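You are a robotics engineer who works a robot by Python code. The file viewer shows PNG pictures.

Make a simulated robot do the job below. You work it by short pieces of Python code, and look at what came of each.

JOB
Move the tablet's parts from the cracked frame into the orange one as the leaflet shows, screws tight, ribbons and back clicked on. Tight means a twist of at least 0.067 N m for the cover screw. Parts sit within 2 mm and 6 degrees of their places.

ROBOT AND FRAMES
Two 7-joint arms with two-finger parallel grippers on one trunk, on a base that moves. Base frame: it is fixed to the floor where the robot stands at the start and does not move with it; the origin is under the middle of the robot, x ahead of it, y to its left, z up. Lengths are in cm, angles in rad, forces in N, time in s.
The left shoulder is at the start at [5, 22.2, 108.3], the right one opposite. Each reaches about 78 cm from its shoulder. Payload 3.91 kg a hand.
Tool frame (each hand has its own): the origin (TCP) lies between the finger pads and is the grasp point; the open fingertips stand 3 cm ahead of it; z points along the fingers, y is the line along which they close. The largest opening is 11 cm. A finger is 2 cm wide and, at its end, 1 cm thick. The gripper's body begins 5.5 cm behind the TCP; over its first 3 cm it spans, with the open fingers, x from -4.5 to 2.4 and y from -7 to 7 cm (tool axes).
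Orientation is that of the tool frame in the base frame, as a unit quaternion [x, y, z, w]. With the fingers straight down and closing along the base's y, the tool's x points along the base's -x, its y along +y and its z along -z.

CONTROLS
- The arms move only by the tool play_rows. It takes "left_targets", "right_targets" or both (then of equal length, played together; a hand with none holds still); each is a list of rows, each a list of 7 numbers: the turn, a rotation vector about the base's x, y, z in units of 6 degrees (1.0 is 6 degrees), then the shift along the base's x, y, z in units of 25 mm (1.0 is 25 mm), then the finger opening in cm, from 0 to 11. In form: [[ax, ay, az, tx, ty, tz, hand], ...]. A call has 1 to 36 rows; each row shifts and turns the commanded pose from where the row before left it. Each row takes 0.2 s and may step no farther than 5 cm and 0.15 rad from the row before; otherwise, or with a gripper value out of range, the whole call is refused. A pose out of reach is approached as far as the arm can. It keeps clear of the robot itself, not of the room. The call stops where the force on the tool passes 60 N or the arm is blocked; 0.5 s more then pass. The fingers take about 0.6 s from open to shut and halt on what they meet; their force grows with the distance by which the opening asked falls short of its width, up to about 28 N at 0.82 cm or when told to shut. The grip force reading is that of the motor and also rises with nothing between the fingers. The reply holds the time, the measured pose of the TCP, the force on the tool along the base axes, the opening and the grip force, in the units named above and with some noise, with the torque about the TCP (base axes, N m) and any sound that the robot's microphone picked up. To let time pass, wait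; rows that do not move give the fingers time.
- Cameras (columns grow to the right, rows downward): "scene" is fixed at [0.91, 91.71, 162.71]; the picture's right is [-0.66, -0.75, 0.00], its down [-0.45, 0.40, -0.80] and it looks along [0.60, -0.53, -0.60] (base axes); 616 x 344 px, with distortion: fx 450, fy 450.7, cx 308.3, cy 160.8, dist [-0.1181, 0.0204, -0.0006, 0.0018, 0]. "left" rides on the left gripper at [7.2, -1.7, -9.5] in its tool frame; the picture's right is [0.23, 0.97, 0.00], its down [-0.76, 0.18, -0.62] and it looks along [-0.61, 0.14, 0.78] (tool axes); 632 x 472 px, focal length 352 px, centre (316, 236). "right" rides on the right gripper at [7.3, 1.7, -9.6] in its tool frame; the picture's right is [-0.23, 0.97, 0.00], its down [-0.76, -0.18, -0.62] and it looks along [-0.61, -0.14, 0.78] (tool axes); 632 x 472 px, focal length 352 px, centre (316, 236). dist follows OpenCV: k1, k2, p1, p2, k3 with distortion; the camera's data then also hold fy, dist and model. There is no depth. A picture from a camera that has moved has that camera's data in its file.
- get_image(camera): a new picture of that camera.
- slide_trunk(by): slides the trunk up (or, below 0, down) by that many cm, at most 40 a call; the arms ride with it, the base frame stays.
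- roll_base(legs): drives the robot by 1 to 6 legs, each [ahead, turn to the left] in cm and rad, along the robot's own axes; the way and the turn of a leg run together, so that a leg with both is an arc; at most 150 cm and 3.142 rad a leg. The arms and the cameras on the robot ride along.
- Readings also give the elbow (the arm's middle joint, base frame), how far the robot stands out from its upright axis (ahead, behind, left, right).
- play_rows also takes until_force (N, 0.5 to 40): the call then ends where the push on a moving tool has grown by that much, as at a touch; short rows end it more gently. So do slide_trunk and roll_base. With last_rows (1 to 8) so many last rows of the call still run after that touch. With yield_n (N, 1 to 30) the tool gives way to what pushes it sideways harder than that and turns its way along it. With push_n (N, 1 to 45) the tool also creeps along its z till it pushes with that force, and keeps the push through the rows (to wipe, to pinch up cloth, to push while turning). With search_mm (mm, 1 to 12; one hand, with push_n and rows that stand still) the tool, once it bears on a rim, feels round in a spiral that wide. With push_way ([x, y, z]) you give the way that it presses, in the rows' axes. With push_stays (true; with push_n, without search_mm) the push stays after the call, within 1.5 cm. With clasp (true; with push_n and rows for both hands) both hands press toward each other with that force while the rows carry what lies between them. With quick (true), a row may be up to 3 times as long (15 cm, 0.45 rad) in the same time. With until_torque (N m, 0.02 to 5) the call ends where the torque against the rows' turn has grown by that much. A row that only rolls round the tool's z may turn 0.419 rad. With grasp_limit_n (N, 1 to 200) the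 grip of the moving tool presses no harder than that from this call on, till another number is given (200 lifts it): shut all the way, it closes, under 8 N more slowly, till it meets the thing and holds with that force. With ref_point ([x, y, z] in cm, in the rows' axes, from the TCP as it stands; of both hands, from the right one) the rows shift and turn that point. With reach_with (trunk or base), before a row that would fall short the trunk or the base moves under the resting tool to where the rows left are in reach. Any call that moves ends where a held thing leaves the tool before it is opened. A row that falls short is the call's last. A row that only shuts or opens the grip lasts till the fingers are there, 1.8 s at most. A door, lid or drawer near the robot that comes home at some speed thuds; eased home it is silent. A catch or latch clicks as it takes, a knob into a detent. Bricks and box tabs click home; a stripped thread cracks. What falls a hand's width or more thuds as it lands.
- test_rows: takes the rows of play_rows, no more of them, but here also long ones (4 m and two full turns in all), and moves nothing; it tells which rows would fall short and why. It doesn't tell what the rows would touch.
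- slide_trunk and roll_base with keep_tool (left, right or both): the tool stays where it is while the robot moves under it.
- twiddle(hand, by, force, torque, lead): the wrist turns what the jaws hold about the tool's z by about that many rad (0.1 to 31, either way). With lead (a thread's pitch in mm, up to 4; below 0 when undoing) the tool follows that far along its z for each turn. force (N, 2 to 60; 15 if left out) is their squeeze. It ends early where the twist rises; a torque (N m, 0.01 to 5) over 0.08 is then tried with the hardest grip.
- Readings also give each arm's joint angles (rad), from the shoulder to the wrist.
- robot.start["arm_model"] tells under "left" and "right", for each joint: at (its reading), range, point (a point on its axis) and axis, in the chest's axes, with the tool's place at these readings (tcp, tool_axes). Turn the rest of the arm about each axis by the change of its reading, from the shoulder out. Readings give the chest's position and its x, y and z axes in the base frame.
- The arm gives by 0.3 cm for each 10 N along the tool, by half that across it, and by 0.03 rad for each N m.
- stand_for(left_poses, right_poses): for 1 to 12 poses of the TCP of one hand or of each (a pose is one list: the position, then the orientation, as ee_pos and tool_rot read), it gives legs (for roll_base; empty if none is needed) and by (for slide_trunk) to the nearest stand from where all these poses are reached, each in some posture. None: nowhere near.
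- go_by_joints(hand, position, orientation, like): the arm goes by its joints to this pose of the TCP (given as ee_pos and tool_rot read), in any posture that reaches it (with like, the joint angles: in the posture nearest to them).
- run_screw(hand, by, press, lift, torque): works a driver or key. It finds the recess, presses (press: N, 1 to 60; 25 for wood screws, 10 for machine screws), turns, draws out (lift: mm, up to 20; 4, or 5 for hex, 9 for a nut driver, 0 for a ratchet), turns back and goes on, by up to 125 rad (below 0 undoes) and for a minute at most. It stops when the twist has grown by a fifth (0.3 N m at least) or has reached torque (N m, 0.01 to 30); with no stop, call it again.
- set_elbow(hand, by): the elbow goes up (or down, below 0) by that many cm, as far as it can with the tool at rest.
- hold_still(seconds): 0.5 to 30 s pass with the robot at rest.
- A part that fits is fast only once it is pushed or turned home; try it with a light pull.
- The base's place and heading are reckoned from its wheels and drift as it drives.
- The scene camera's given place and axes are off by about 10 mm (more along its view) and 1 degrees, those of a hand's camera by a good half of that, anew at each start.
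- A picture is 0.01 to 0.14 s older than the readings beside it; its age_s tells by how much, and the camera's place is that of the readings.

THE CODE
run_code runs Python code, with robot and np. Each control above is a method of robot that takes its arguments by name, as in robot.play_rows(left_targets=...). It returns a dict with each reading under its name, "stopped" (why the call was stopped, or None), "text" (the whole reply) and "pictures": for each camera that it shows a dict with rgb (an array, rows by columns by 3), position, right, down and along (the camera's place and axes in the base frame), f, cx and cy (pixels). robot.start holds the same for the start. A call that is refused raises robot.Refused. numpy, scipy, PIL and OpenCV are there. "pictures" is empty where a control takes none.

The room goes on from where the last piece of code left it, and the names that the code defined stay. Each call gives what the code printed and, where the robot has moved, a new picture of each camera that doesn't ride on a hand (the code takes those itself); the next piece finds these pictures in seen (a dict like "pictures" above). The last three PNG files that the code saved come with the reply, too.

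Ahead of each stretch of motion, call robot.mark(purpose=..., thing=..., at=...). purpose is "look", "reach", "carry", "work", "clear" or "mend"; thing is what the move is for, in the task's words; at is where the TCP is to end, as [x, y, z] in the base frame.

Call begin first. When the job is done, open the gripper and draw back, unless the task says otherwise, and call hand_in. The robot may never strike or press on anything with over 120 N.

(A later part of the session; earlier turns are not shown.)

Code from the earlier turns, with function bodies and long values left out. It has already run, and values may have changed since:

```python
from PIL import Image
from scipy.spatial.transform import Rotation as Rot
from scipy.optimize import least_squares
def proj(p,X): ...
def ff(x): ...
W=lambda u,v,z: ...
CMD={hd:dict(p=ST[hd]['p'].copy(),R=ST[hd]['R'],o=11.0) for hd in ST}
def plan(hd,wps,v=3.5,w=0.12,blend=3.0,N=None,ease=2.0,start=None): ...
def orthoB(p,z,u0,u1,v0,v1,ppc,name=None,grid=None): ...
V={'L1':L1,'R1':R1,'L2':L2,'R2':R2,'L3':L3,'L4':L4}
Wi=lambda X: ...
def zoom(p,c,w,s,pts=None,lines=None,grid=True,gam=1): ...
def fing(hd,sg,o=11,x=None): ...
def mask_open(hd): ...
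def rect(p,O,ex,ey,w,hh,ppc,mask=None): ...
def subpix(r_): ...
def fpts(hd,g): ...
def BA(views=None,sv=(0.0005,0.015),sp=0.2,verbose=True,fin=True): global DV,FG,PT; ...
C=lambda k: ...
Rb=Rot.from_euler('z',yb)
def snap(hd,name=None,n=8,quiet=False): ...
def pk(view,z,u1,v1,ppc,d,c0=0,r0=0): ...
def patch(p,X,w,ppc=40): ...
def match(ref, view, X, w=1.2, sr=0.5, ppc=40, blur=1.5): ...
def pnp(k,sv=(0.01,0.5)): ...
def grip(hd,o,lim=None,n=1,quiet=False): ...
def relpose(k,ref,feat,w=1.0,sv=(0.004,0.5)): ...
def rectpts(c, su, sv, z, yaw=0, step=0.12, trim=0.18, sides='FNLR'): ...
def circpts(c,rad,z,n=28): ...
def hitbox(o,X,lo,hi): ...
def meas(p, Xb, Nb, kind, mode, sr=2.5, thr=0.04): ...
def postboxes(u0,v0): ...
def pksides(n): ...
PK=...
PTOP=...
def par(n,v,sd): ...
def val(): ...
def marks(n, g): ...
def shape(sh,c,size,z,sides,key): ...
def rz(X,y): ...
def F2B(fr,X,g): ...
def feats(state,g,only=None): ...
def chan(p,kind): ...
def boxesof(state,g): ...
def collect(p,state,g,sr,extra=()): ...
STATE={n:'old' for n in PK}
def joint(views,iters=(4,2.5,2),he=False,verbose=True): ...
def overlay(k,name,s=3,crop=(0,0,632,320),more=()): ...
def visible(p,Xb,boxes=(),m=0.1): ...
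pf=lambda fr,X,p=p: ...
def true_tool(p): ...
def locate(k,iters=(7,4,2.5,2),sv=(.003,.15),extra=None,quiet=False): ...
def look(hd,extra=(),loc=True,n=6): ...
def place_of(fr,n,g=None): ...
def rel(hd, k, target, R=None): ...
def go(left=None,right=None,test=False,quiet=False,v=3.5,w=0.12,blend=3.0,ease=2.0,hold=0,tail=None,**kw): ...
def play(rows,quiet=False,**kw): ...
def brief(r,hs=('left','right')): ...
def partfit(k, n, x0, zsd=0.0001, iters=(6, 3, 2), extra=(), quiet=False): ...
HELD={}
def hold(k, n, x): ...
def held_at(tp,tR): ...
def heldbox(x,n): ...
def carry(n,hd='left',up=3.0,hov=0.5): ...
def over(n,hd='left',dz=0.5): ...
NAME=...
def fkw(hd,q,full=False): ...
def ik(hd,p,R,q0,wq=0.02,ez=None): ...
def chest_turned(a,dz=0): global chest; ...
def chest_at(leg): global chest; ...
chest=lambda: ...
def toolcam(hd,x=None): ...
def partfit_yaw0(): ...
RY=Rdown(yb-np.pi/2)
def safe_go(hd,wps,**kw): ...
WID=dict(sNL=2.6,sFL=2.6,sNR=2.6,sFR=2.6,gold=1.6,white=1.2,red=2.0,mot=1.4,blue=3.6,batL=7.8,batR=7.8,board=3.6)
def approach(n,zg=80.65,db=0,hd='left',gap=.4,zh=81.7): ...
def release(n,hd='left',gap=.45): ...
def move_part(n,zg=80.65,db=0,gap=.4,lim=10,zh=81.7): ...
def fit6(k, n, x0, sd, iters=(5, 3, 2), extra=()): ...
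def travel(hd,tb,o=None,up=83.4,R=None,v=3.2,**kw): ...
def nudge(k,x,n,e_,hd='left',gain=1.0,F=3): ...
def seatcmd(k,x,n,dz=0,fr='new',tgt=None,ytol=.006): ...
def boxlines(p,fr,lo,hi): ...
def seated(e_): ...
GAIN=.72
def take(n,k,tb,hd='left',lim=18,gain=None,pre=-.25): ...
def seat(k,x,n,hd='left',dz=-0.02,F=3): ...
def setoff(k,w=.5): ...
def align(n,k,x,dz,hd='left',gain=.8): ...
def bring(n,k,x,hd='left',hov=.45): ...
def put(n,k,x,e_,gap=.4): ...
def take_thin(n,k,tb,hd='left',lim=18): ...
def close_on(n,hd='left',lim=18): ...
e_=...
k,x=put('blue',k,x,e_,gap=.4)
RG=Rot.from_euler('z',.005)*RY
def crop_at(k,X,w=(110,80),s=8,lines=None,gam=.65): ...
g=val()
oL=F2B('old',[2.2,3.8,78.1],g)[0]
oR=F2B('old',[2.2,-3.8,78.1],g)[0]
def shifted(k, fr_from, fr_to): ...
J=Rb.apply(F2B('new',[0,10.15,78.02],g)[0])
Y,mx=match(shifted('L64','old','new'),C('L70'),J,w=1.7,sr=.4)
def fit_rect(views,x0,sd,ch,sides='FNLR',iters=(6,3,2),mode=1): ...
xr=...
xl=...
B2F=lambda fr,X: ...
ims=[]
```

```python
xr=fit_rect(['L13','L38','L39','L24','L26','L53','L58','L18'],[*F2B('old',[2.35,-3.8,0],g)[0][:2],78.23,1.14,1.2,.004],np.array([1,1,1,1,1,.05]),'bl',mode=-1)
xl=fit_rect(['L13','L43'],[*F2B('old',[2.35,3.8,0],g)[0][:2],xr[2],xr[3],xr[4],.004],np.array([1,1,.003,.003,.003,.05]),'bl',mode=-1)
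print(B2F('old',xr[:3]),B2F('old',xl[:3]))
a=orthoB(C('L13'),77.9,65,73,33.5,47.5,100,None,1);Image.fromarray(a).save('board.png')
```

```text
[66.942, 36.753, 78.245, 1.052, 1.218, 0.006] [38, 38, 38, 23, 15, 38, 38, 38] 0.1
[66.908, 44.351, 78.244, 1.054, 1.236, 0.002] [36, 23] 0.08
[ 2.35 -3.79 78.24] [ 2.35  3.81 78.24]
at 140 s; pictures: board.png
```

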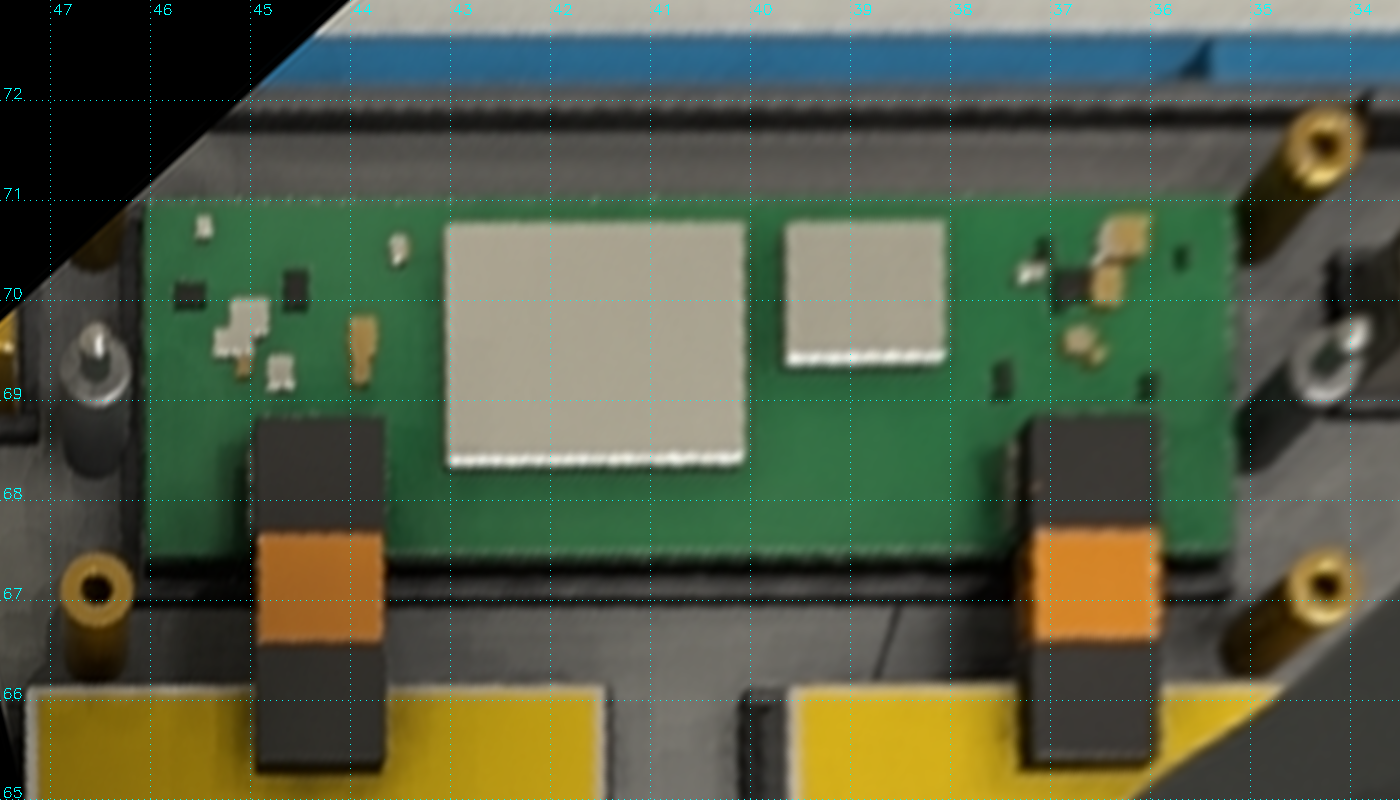

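```python
XP=dict(ribL=(2.35,3.8,3.67,1.47),ribR=(2.35,-3.8,3.67,1.47))
for n in XP: PTOP[n]=78.24;WID[n]=3.4;NAME[n]='ribbon';STATE[n]='old'
def place_of(fr,n,g=None):
    g=g or val();q=PK.get(n) or XP[n];return F2B(fr,[q[0],q[1],0],g)[0]
def heldbox(x,n):
    q=PK.get(n) or XP[n];su,sv=q[2]/2-.1,q[3]/2-.1
    return [((x[0]-su,x[1]-sv,(77.93 if n in XP else 77.2)+x[2]),(x[0]+su,x[1]+sv,PTOP[n]+x[2]))]
_marks=marks
def marks(n,g):
    if n in XP: return [('r',(0,0),(1.052,1.22),78.243,'bl',-1,'FNLR')]
    return _marks(n,g)
def feel_down(k,tb,hd='left',over_=.25,F=2.5):
    c,Rc=rel(hd,k,tb,RG);c[:2]=CMD[hd]['p'][:2]+GAIN*(c[:2]-CMD[hd]['p'][:2])
    if np.degrees((Rc*CMD[hd]['R'].inv()).magnitude())<.45: Rc=CMD[hd]['R']
    p0=CMD[hd]['p'].copy();o=CMD[hd]['o']
    rows=np.vstack([plan(hd,[(np.r_[c[:2],p0[2]-.2],Rc,None,.01),(c+[0,0,over_],Rc,None)],.4,.12,3,None,0)[0]]+[[0,0,0,0,0,-.1/2.5,o]]*int((over_+.2)/.1+.5))
    r=play({hd:rows},until_force=F,quiet=True);return look(hd)
n='ribR'
k,tb=approach(n,80.93,gap=.55,zh=81.8)
k=feel_down(k,tb)
print('tips',V[k]['tt'][2]-3)
k,x=close_on(n,lim=15)
overlay(k,'%s.png'%k,s=5,crop=(180,60,480,230),more=[partfit.pts])
```

```text
left read [66.92 37.01 81.69] F [ 0.  -0.1  0.7] T [0.01, -0.01, -0.03] open 4.02 gf 0.1 t 141.8
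L71 n 279 med px 0.12 TCP [66.95 36.73 81.71] rot [ 0.48 -0.04  0.2 ] vs cmd [ 0.12  0.01 -0.06] vs pic [-0.15 -0.05  0.  ]
   off target [ 0.01 -0.01] q [ 1.09  0.89 -1.32  2.17  1.25 -1.64 -0.13]
left read [66.82 36.82 80.91] F [ 0.7 -0.3  0.2] T [0.01, 0.01, 0.02] open 4.02 gf 0.0 t 143.9
   ["stopped in row 7 (left hand): the force on the tool changed by as much as was asked; the commanded pose now lies on the row's line, as far along as the tool got"]
L72 n 230 med px 0.16 TCP [66.92 36.68 80.86] rot [0.08 0.23 0.19] vs cmd [ 0.1  -0.04 -0.05] vs pic [ 0.07 -0.12 -0.04]
tips 77.8642207898244
left read [66.82 36.82 80.92] F [-0.3 -0.3 -0.1] T [-0.02, 0.0, 0.02] open 3.33 gf 13.0 t 144.7
L73 n 233 med px 0.12 TCP [66.93 36.68 80.92] rot [0.35 0.2  0.15] vs cmd [ 0.12 -0.04  0.01] vs pic [ 0.09 -0.12  0.  ]
   ribR at [66.938, 36.751, -0.0] yaw deg -0.21 n 26 med px 0.06
   from its seat [-0.    0.01]
at 145 s; pictures: scene, L73.png
```

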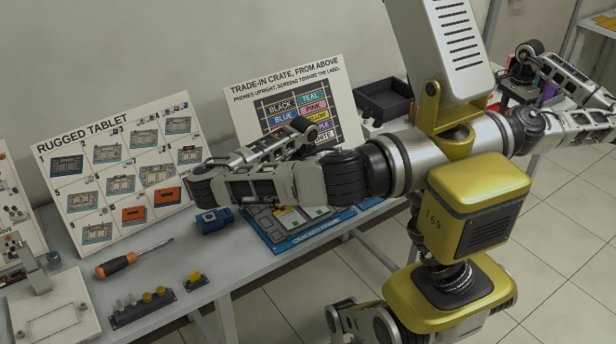

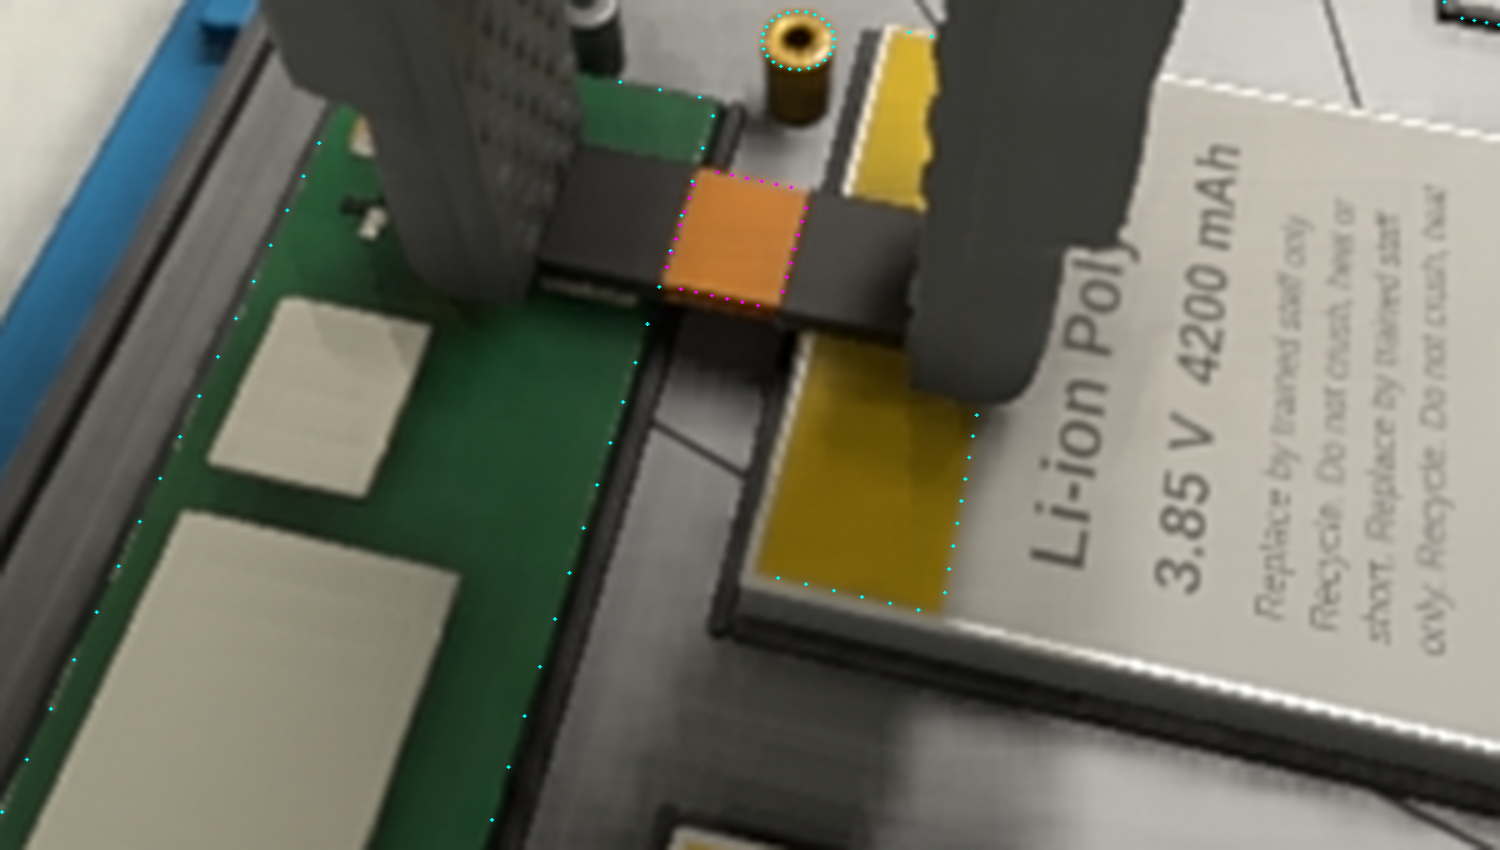

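```python
PARK=dict(ribR=F2B('old',[1.3,-9.7,0],g)[0],ribL=F2B('old',[3.0,9.75,0],g)[0])
robot.mark(purpose='carry',thing='ribbon',at=W(*PARK['ribR'][:2],80.4).tolist())
r=go(left=[(CMD['left']['p']+[0,0,.8],None,None)],v=.25,ease=0,until_force=12)
k=look('left');x=partfit(k,n,held_at(V[k]['tt'],V[k]['tRR']));print(held_at(V[k]['tt'],V[k]['tRR']))
overlay(k,'%s.png'%k,s=5,crop=(180,60,480,230),more=[partfit.pts])
```

```text
left read [66.92 36.96 81.58] F [ 0.  -0.3  0.1] T [0.01, 0.0, 0.03] open 3.33 gf 13.5 t 145.8
L74 n 270 med px 0.11 TCP [66.92 36.67 81.57] rot [0.32 0.22 0.15] vs cmd [ 0.1  -0.05 -0.14] vs pic [ 0.04 -0.04  0.06]
   ribR at [66.919, 36.742, 0.652] yaw deg -0.14 n 26 med px 0.06
[66.92 36.74  0.65 -0.  ]
at 146 s; pictures: scene, L74.png
```

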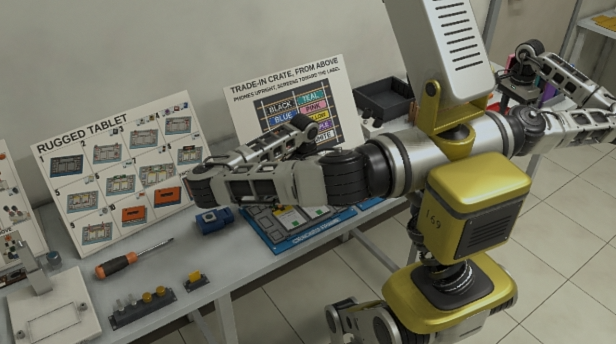

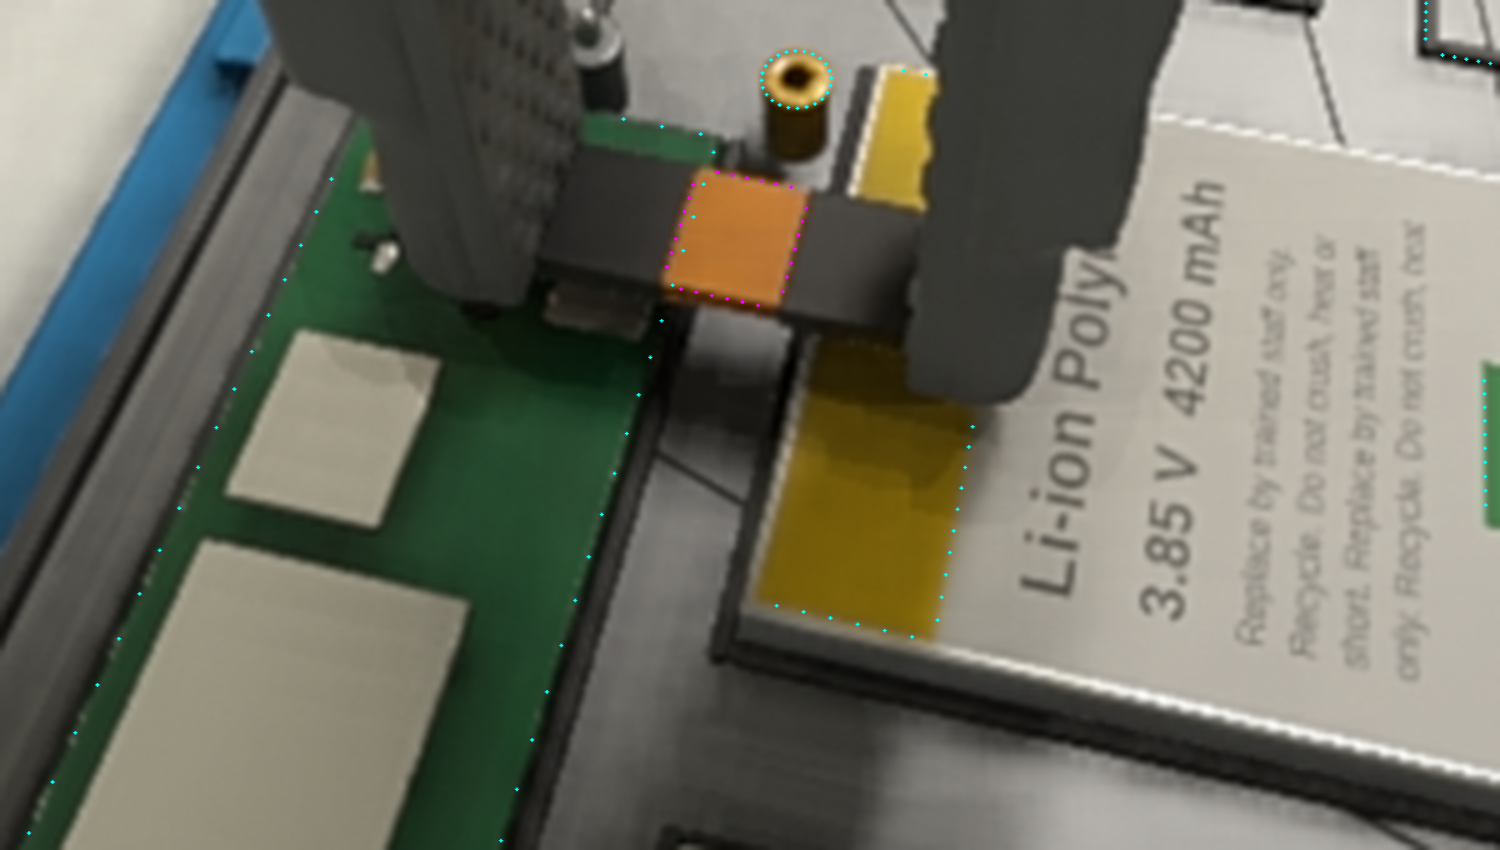

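```python
RIBPOS={}
def park(n,k,x):
    p0=CMD['left']['p'].copy();t=PARK[n];p1=p0+W(t[0]-x[0],t[1]-x[1],-.57-x[2]);zu=p0[2]+1.5-x[2]
    robot.mark(purpose='carry',thing='ribbon',at=p1.tolist())
    safe_go('left',[(np.r_[p0[:2],zu],None,None,1),(np.r_[p1[:2],zu],None,None,1.2),(p1+[0,0,.3],None,None)],v=2.2,ease=2,quiet=True)
    play({'left':[[0,0,0,0,0,-.1/2.5,0]]*5},until_force=2.5,quiet=True)
    robot.mark(purpose='clear',thing='ribbon',at=(p1+[0,0,2]).tolist())
    grip('left',3.85,quiet=True);STATE[n]='parked'
    k=look('left',extra=heldbox([t[0],t[1],-.57],n));setoff(k);x=partfit(k,n,[t[0],t[1],-.57,0]);RIBPOS[n]=x
    overlay(k,'%s.png'%k,s=4,crop=(180,60,480,230),more=[partfit.pts]);return k,x
k,x=park('ribR',k,x)
n='ribL'
k,tb=approach(n,80.93,gap=.55,zh=81.8)
k=feel_down(k,tb);print('tips',V[k]['tt'][2]-3)
assert V[k]['tt'][2]<81.03
k,x=close_on(n,lim=15)
k,x=park('ribL',k,x)
```

```text
left read [65.84 31.25 80.4 ] F [-0.2 -0.9  0.4] T [0.01, -0.03, 0.01] open 3.33 gf 14.1 t 149.0
   ["stopped in row 5 (left hand): the force on the tool changed by as much as was asked; the commanded pose now lies on the row's line, as far along as the tool got"]
L75 n 349 med px 0.24 TCP [65.92 30.85 80.42] rot [-0.03  0.2   0.16] vs cmd [0.11 0.03 0.02] vs pic [ 0.01 -0.12  0.08]
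   ribR at [65.936, 30.88, -0.57] yaw deg -0.12 n 26 med px 0.08
left read [66.73 44.63 81.75] F [ 0.1 -0.4 -0.2] T [-0.01, -0.03, 0.02] open 3.82 gf 0.1 t 152.1
L76 n 297 med px 0.3 TCP [66.89 44.38 81.76] rot [-0.14  0.18  0.41] vs cmd [ 0.1   0.05 -0.03] vs pic [ 0.04 -0.01  0.05]
   off target [-0.01  0.04] q [ 1.02  1.18 -1.25  2.24  1.29 -1.54 -0.33]
left read [66.75 44.56 80.84] F [ 0.2 -0.4  0. ] T [0.03, 0.04, 0.03] open 3.82 gf 0.0 t 154.6
   ["stopped in row 7 (left hand): the force on the tool changed by as much as was asked; the commanded pose now lies on the row's line, as far along as the tool got"]
L77 n 294 med px 0.3 TCP [66.95 44.32 80.89] rot [0.2  0.22 0.42] vs cmd [0.15 0.01 0.05] vs pic [ 0.13 -0.09  0.12]
tips 77.88692276998134
left read [66.75 44.56 80.84] F [-0.2 -0.7  0.2] T [-0.01, 0.0, 0.01] open 3.34 gf 12.8 t 155.3
L78 n 291 med px 0.36 TCP [66.95 44.34 80.92] rot [-0.09  0.14  0.48] vs cmd [0.15 0.03 0.08] vs pic [ 0.14 -0.06  0.14]
   ribL at [66.961, 44.352, 0.0] yaw deg 0.4 n 26 med px 0.06
   from its seat [0.05 0.01]
left read [67.47 50.57 80.35] F [ 0.3 -0.6  0. ] T [-0.01, 0.0, 0.02] open 3.33 gf 13.4 t 158.2
   ["stopped in row 4 (left hand): the force on the tool changed by as much as was asked; the commanded pose now lies on the row's line, as far along as the tool got"]
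L79 n 287 med px 0.21 TCP [67.49 50.26 80.39] rot [-0.06  0.33  0.17] vs cmd [0.12 0.01 0.04] vs pic [ 0.08 -0.15 -0.07]
   ribL at [67.5, 50.264, -0.57] yaw deg 0.58 n 26 med px 0.06
at 159 s; pictures: scene, L75.png, L79.png
```

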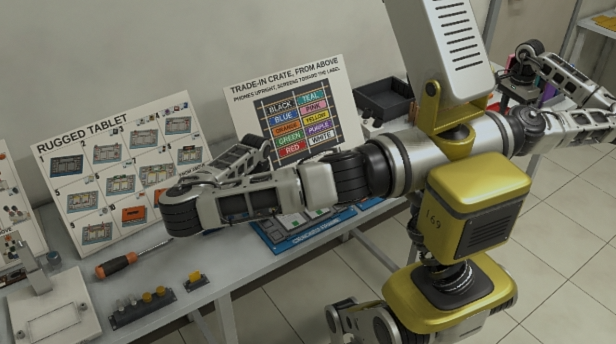

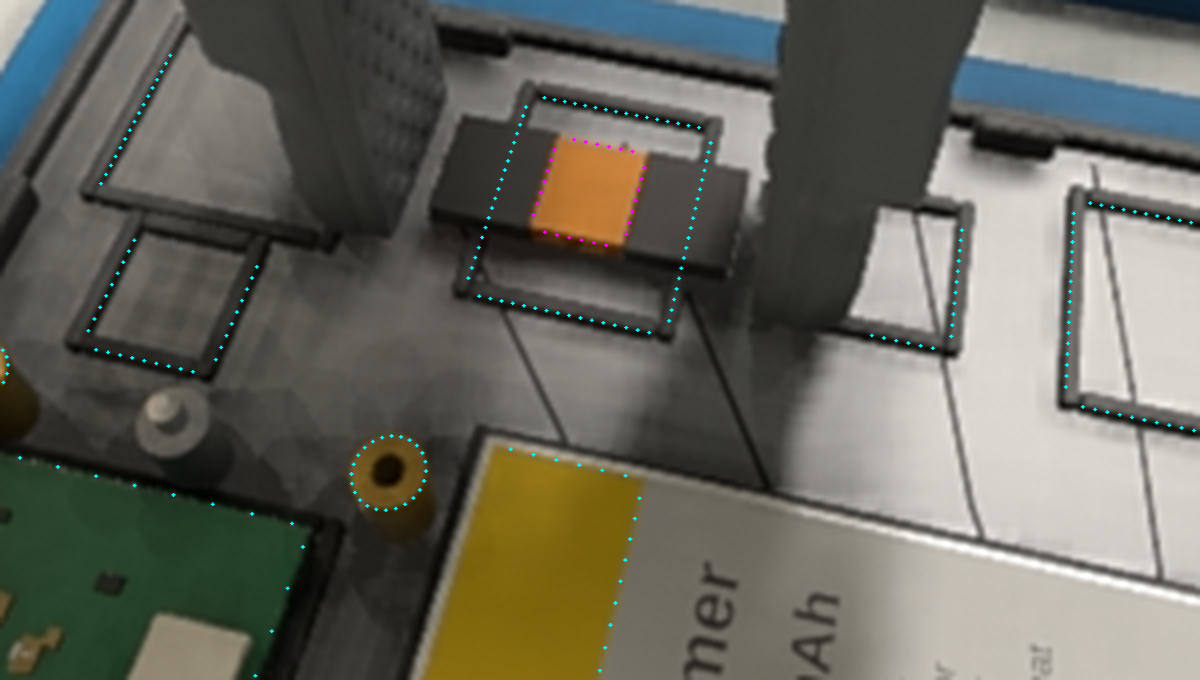

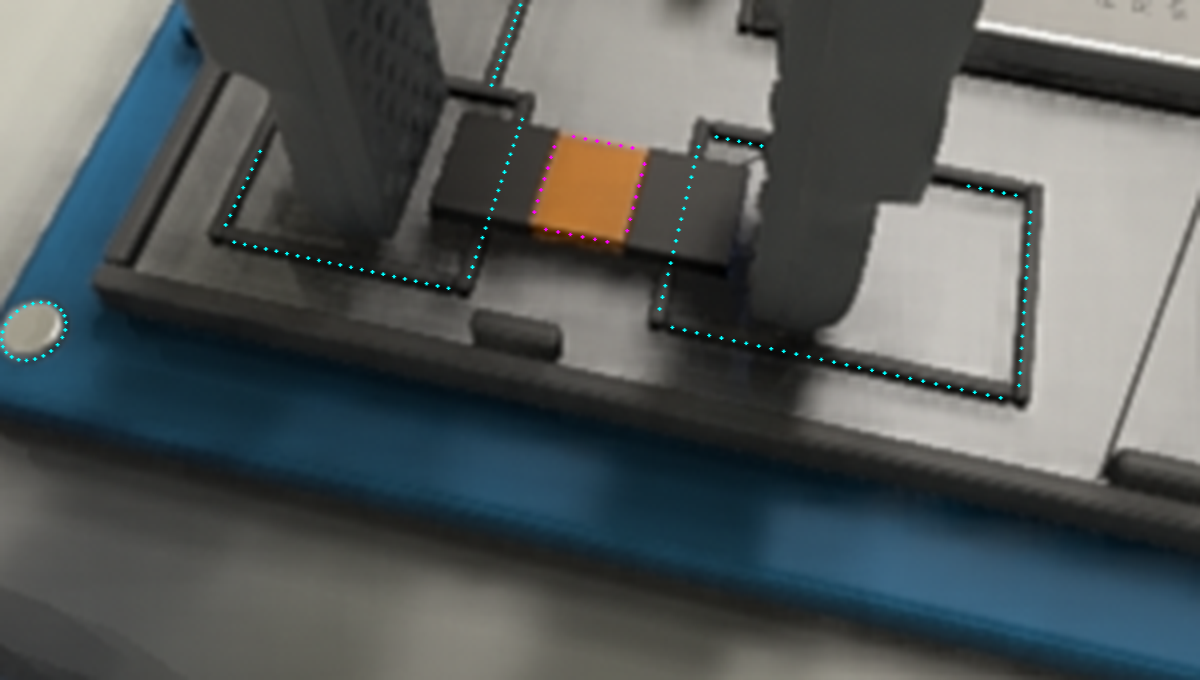

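```python
def seatcmd(k,x,n,dz=0,fr='new',tgt=None,ytol=.003):
    g=val();t=np.r_[place_of(fr,n)[:2] if tgt is None else tgt,77.7+dz];P_=W(x[0],x[1],77.7+x[2]);c=V[k]['cmd']
    rv=-Wi((V[k]['tRR']*RY.inv()).as_rotvec());rv[:2]+=HELD.get('tilt',[0,0]);rv[2]=g[fr+'Y']-x[3]
    rv[:2]*=np.abs(rv[:2])>.008;rv[2]*=abs(rv[2])>ytol
    dR=Rot.from_rotvec(Rb.apply(rv));tp=V[k]['tt'];new_tp=Rb.apply(t)+dR.apply(tp-P_)
    return c[0]+new_tp-tp,dR*c[1]
n='batL'
k,tb=approach(n,80.53,gap=.5,zh=81.5);tb[0]-=.03
k,x=take(n,k,tb,lim=20)
overlay(k,'%s.png'%k,more=[partfit.pts])
k,x,e_=bring(n,k,x)
overlay(k,'%s.png'%k,more=[partfit.pts])
```

```text
left read [62.22 44.48 81.44] F [-0.3 -0.1  0.6] T [0.0, 0.03, -0.02] open 8.24 gf 0.1 t 160.6
L80 n 354 med px 0.22 TCP [62.24 44.3  81.46] rot [-0.3   0.1   0.16] vs cmd [ 0.1 -0.  -0. ] vs pic [ 0.12 -0.13 -0.07]
   off target [-0.02 -0.03] q [ 0.94  1.23 -1.24  2.41  1.24 -1.54 -0.22]
left read [62.27 44.6  80.55] F [-0.1 -0.  -0.4] T [-0.02, -0.01, 0.03] open 7.71 gf 16.7 t 162.6
L81 n 282 med px 0.24 TCP [62.28 44.25 80.46] rot [-0.5  -0.07  0.27] vs cmd [ 0.15 -0.07 -0.07] vs pic [ 0.17 -0.07 -0.09]
   batL at [62.267, 44.319, -0.0] yaw deg 0.27 n 82 med px 0.12
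   from its seat [ 0.01 -0.  ]
left read [62.4  16.41 81.04] F [ 0.2 -0.5 -1.5] T [-0.01, 0.0, 0.02] open 7.71 gf 16.7 t 165.9
L82 n 237 med px 0.17 TCP [62.33 16.22 80.93] rot [-0.42 -0.08  0.15] vs cmd [ 0.07 -0.07 -0.01] vs pic [ 0.16 -0.17 -0.04]
   batL at [62.316, 16.294, 0.463] yaw deg 0.11 n 82 med px 0.15
   slip in hand [ 0. -0.] to go [0.052, 0.04, -0.463] yaw deg 0.1
at 166 s; pictures: scene, L81.png, L82.png
```

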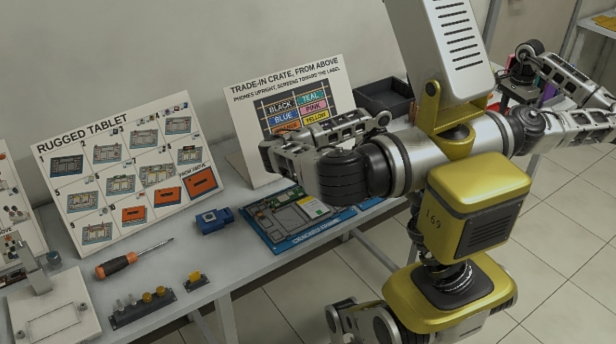

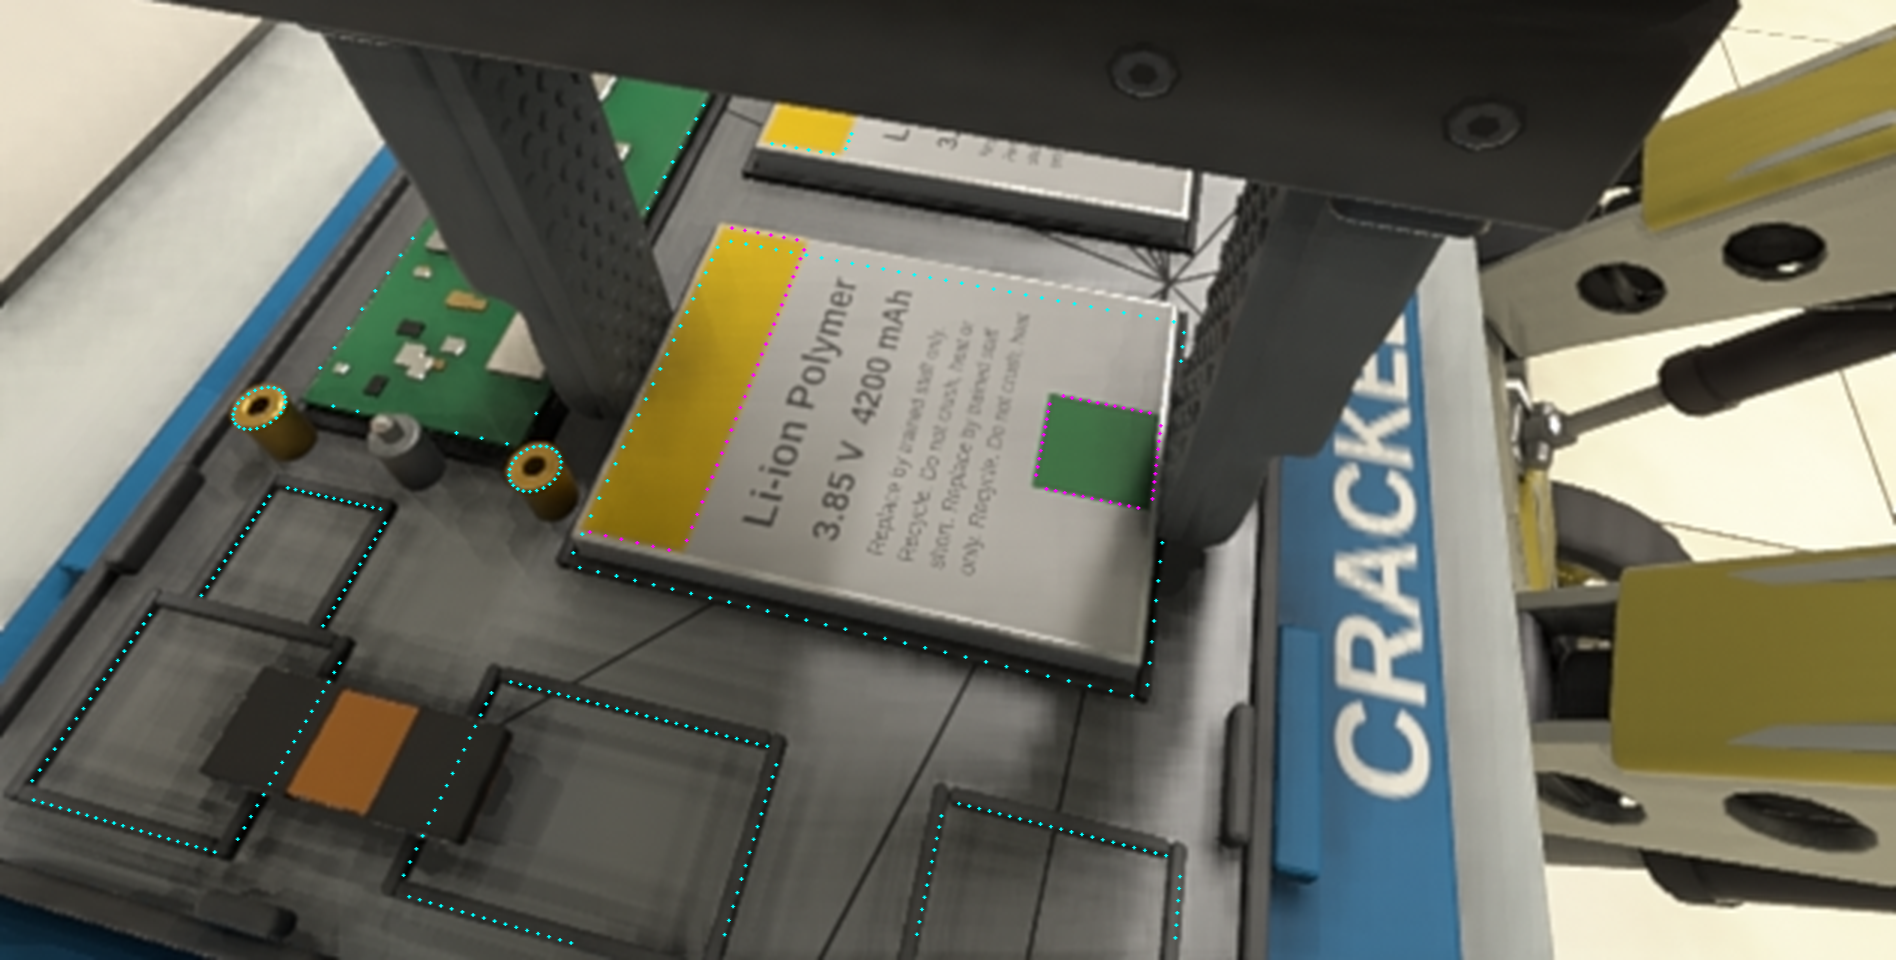

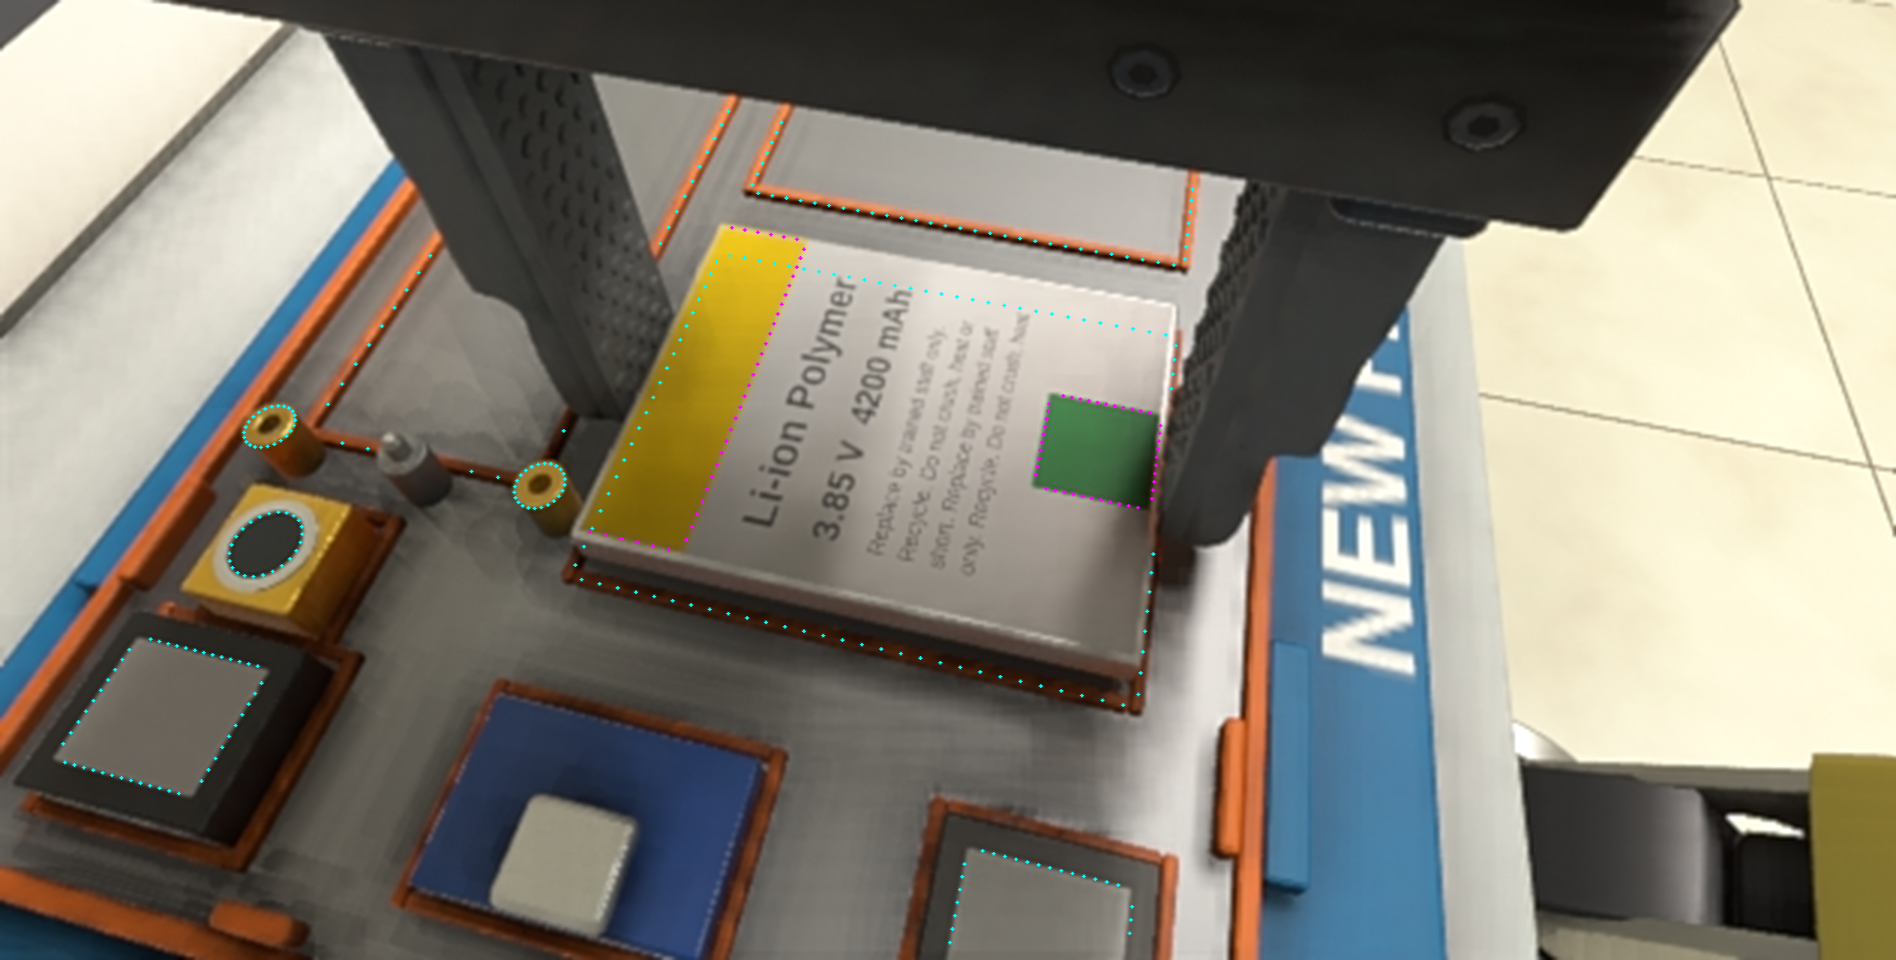

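```python
_hold=hold
def hold(k,n,x):
    _hold(k,n,x);HELD['tilt']=Wi((V[k]['tRR']*RY.inv()).as_rotvec())[:2]
HELD['tilt']=np.radians([-.5,-.07])
k,x=put(n,k,x,e_,gap=.35)
fit6(k,n,[x[0],x[1],0,0,0,0],np.array([1,1,.1,1,.3,.3]))
n='batR'
k,tb=approach(n,80.53,gap=.5,zh=81.5);tb[0]-=.03
k,x=take(n,k,tb,lim=20);k,x,e_=bring(n,k,x);k,x=put(n,k,x,e_,gap=.35)
fit6(k,n,[x[0],x[1],0,0,0,0],np.array([1,1,.1,1,.3,.3]));
```

```text
left read [62.4  16.5  80.59] F [0.6 0.2 0.2] T [-0.01, -0.02, 0.0] open 7.71 gf 17.0 t 167.2
   ["stopped in row 3 (left hand): the force on the tool changed by as much as was asked; the commanded pose now lies on the row's line, as far along as the tool got"]
L83 n 233 med px 0.18 TCP [62.38 16.25 80.5 ] rot [-0.42 -0.12  0.15] vs cmd [ 0.09 -0.08 -0.09] vs pic [ 0.07 -0.16 -0.03]
   batL at [62.374, 16.317, 0.042] yaw deg 0.1 n 82 med px 0.16
   slip in hand [ 0.01 -0.  ] to go [-0.007, 0.016, -0.042] yaw deg 0.11
L84 n 205 med px 0.15 TCP [62.38 16.23 80.51] rot [-0.39 -0.07  0.15] vs cmd [ 0.09 -0.09 -0.08] vs pic [ 0.06 -0.16 -0.03]
   batL at [62.389, 16.288, -0.0] yaw deg 0.14 n 82 med px 0.1
   PLACED batL off by [ 0.02 -0.04] yaw -0.08
   batL [62.398, 16.258, -0.048] deg [ 0.19 -0.34 -0.1 ] med px 0.03
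left read [62.28 37.13 81.52] F [ 0.5 -0.4  0.8] T [-0.01, 0.03, 0.0] open 8.23 gf 0.1 t 170.5
L85 n 354 med px 0.14 TCP [62.31 36.81 81.6 ] rot [ 0.01 -0.37  0.3 ] vs cmd [0.11 0.02 0.05] vs pic [ 0.03 -0.12  0.01]
   off target [0.02 0.09] q [ 1.1   0.93 -1.4   2.34  1.23 -1.6   0.01]
left read [62.36 37.01 80.37] F [ 0.3 -0.2  0.4] T [-0.02, 0.02, -0.02] open 7.74 gf 18.7 t 172.3
L86 n 228 med px 0.21 TCP [62.32 36.64 80.42] rot [-0.11 -0.34  0.25] vs cmd [ 0.16 -0.09 -0.05] vs pic [-0.11 -0.16  0.  ]
   batR at [62.342, 36.698, -0.0] yaw deg 0.12 n 82 med px 0.14
   from its seat [ 0.05 -0.02]
left read [62.28  8.81 80.98] F [ 0.7 -0.7 -0.3] T [0.01, 0.03, -0.02] open 7.74 gf 19.4 t 175.4
L87 n 159 med px 0.13 TCP [62.28  8.69 81.05] rot [-0.14  0.02  0.22] vs cmd [ 0.03 -0.04  0.15] vs pic [ 0.03 -0.22 -0.03]
   batR at [62.278, 8.74, 0.625] yaw deg 0.16 n 82 med px 0.14
   slip in hand [-0.   -0.01] to go [0.118, -0.007, -0.625] yaw deg 0.05
left read [62.31  9.03 80.43] F [ 0.5  0.6 -0.2] T [-0.04, -0.01, 0.01] open 7.74 gf 19.0 t 177.0
   ["stopped in row 4 (left hand): the force on the tool changed by as much as was asked; the commanded pose now lies on the row's line, as far along as the tool got"]
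L88 n 130 med px 0.1 TCP [62.35  8.69 80.49] rot [-0.12  0.    0.22] vs cmd [ 0.02 -0.03  0.06] vs pic [-0.04 -0.17  0.05]
   batR at [62.346, 8.745, 0.065] yaw deg 0.16 n 82 med px 0.15
   slip in hand [-0.   -0.01] to go [0.049, -0.012, -0.065] yaw deg 0.05
L89 n 104 med px 0.1 TCP [62.32  8.72 80.45] rot [-0.21 -0.09  0.17] vs cmd [-0.01 -0.01  0.02] vs pic [-0.04 -0.17  0.04]
   batR at [62.362, 8.718, 0.0] yaw deg 0.15 n 82 med px 0.04
   PLACED batR off by [-0.03 -0.02] yaw -0.06
   batR [62.36, 8.722, 0.007] deg [ 0.18  0.06 -0.07] med px 0.03
at 178 s; pictures: scene, L84.png, L89.png
```

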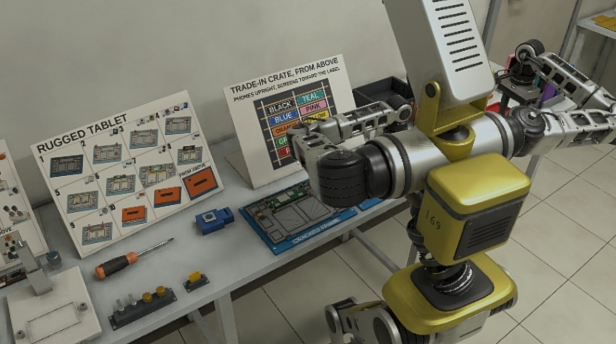

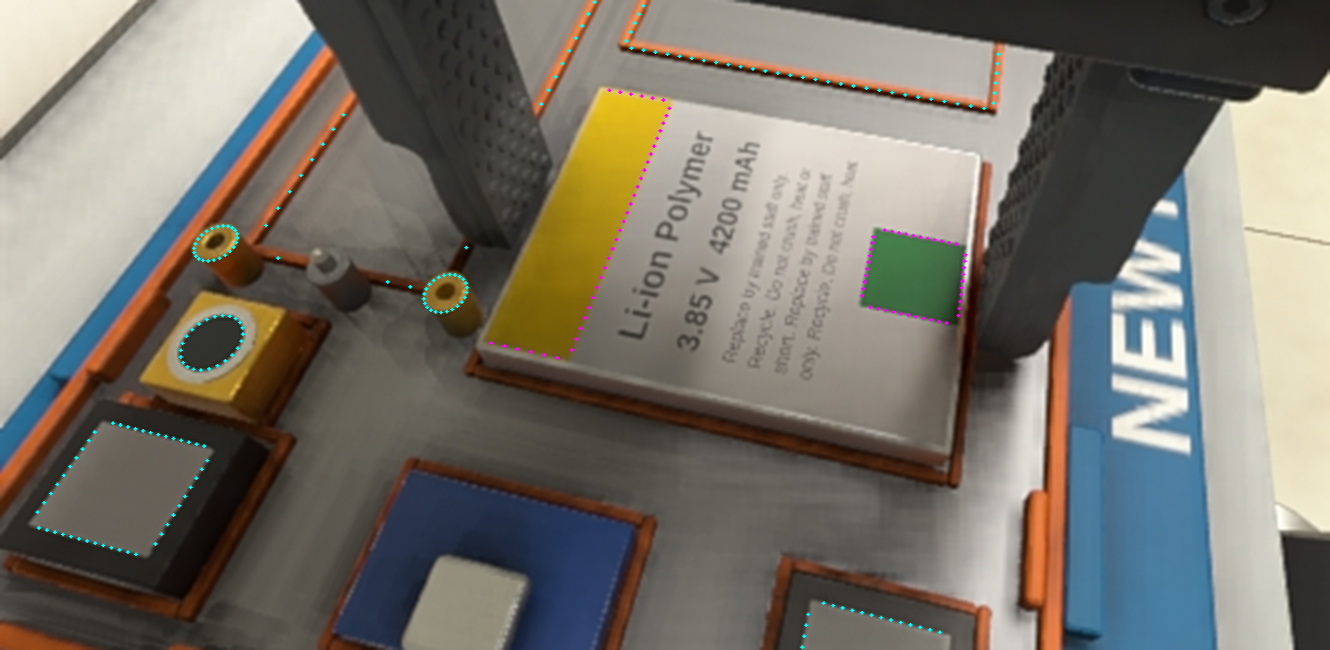

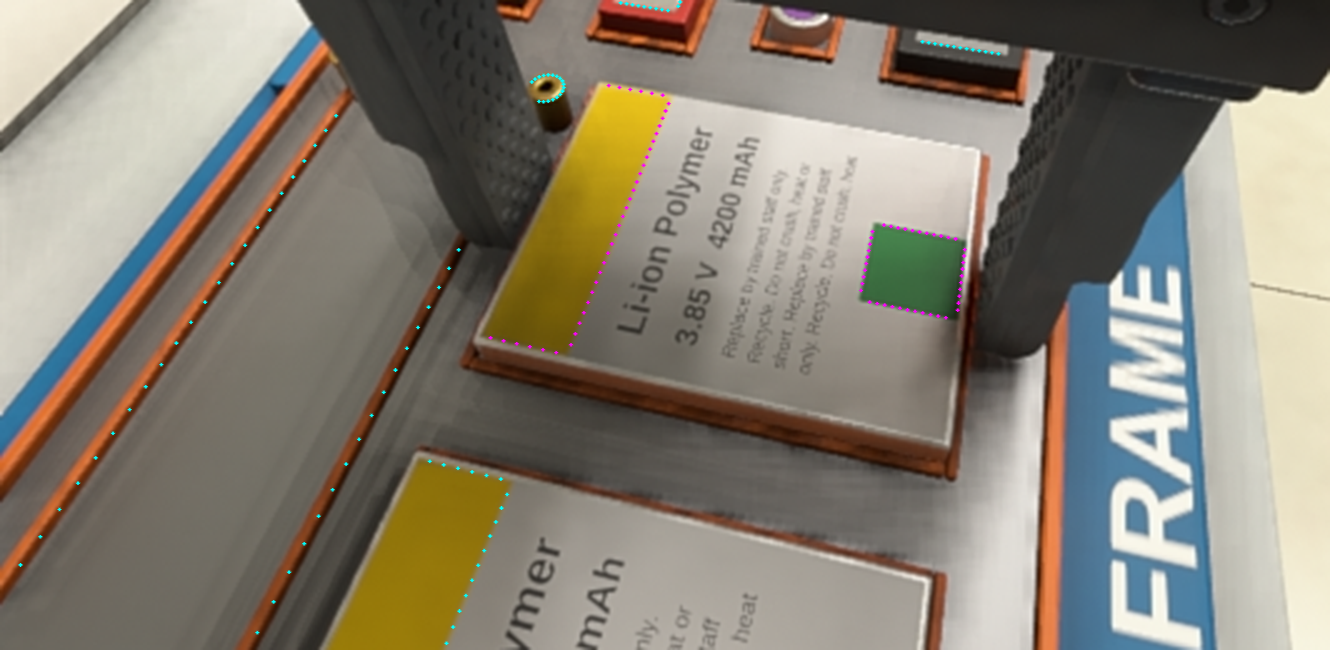

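```python
n='board'
k,tb=approach(n,80.46,gap=.5,zh=81.5);kb0=k
k=feel_down(k,tb);print('tips',V[k]['tt'][2]-3);kb1=k
assert 80.3<V[k]['tt'][2]<80.56
k,x=close_on(n,lim=20);kb2=k
overlay(k,'%s.png'%k,more=[partfit.pts])
```

```text
left read [69.45 40.84 81.65] F [ 0.4 -0.   0.7] T [0.02, -0.01, -0.02] open 4.06 gf 0.2 t 181.2
L90 n 270 med px 0.25 TCP [69.44 40.63 81.6 ] rot [ 0.03 -0.1   0.15] vs cmd [0.11 0.05 0.14] vs pic [ 0.18 -0.11  0.05]
   off target [0.07 0.07] q [ 1.12  1.02 -1.32  2.12  1.3  -1.57 -0.29]
left read [69.36 40.94 80.46] F [-0.1  0.6  0.4] T [-0.04, -0.04, 0.03] open 4.06 gf 0.5 t 182.8
   ["stopped in row 6 (left hand): the force on the tool changed by as much as was asked; the commanded pose now lies on the row's line, as far along as the tool got"]
L91 n 234 med px 0.28 TCP [69.36 40.56 80.51] rot [-0.21 -0.1   0.15] vs cmd [0.07 0.03 0.05] vs pic [0.09 0.05 0.05]
tips 77.51300269123067
left read [69.36 40.94 80.46] F [ 0.2 -0.9  0.8] T [-0.01, 0.0, -0.02] open 3.53 gf 18.1 t 183.4
L92 n 181 med px 0.11 TCP [69.36 40.53 80.42] rot [-0.14  0.27  0.12] vs cmd [ 0.07  0.01 -0.04] vs pic [ 0.1   0.02 -0.05]
   board at [69.333, 40.586, -0.0] yaw deg 0.18 n 59 med px 0.19
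   from its seat [-0.04  0.03]
at 183 s; pictures: scene, L92.png
```

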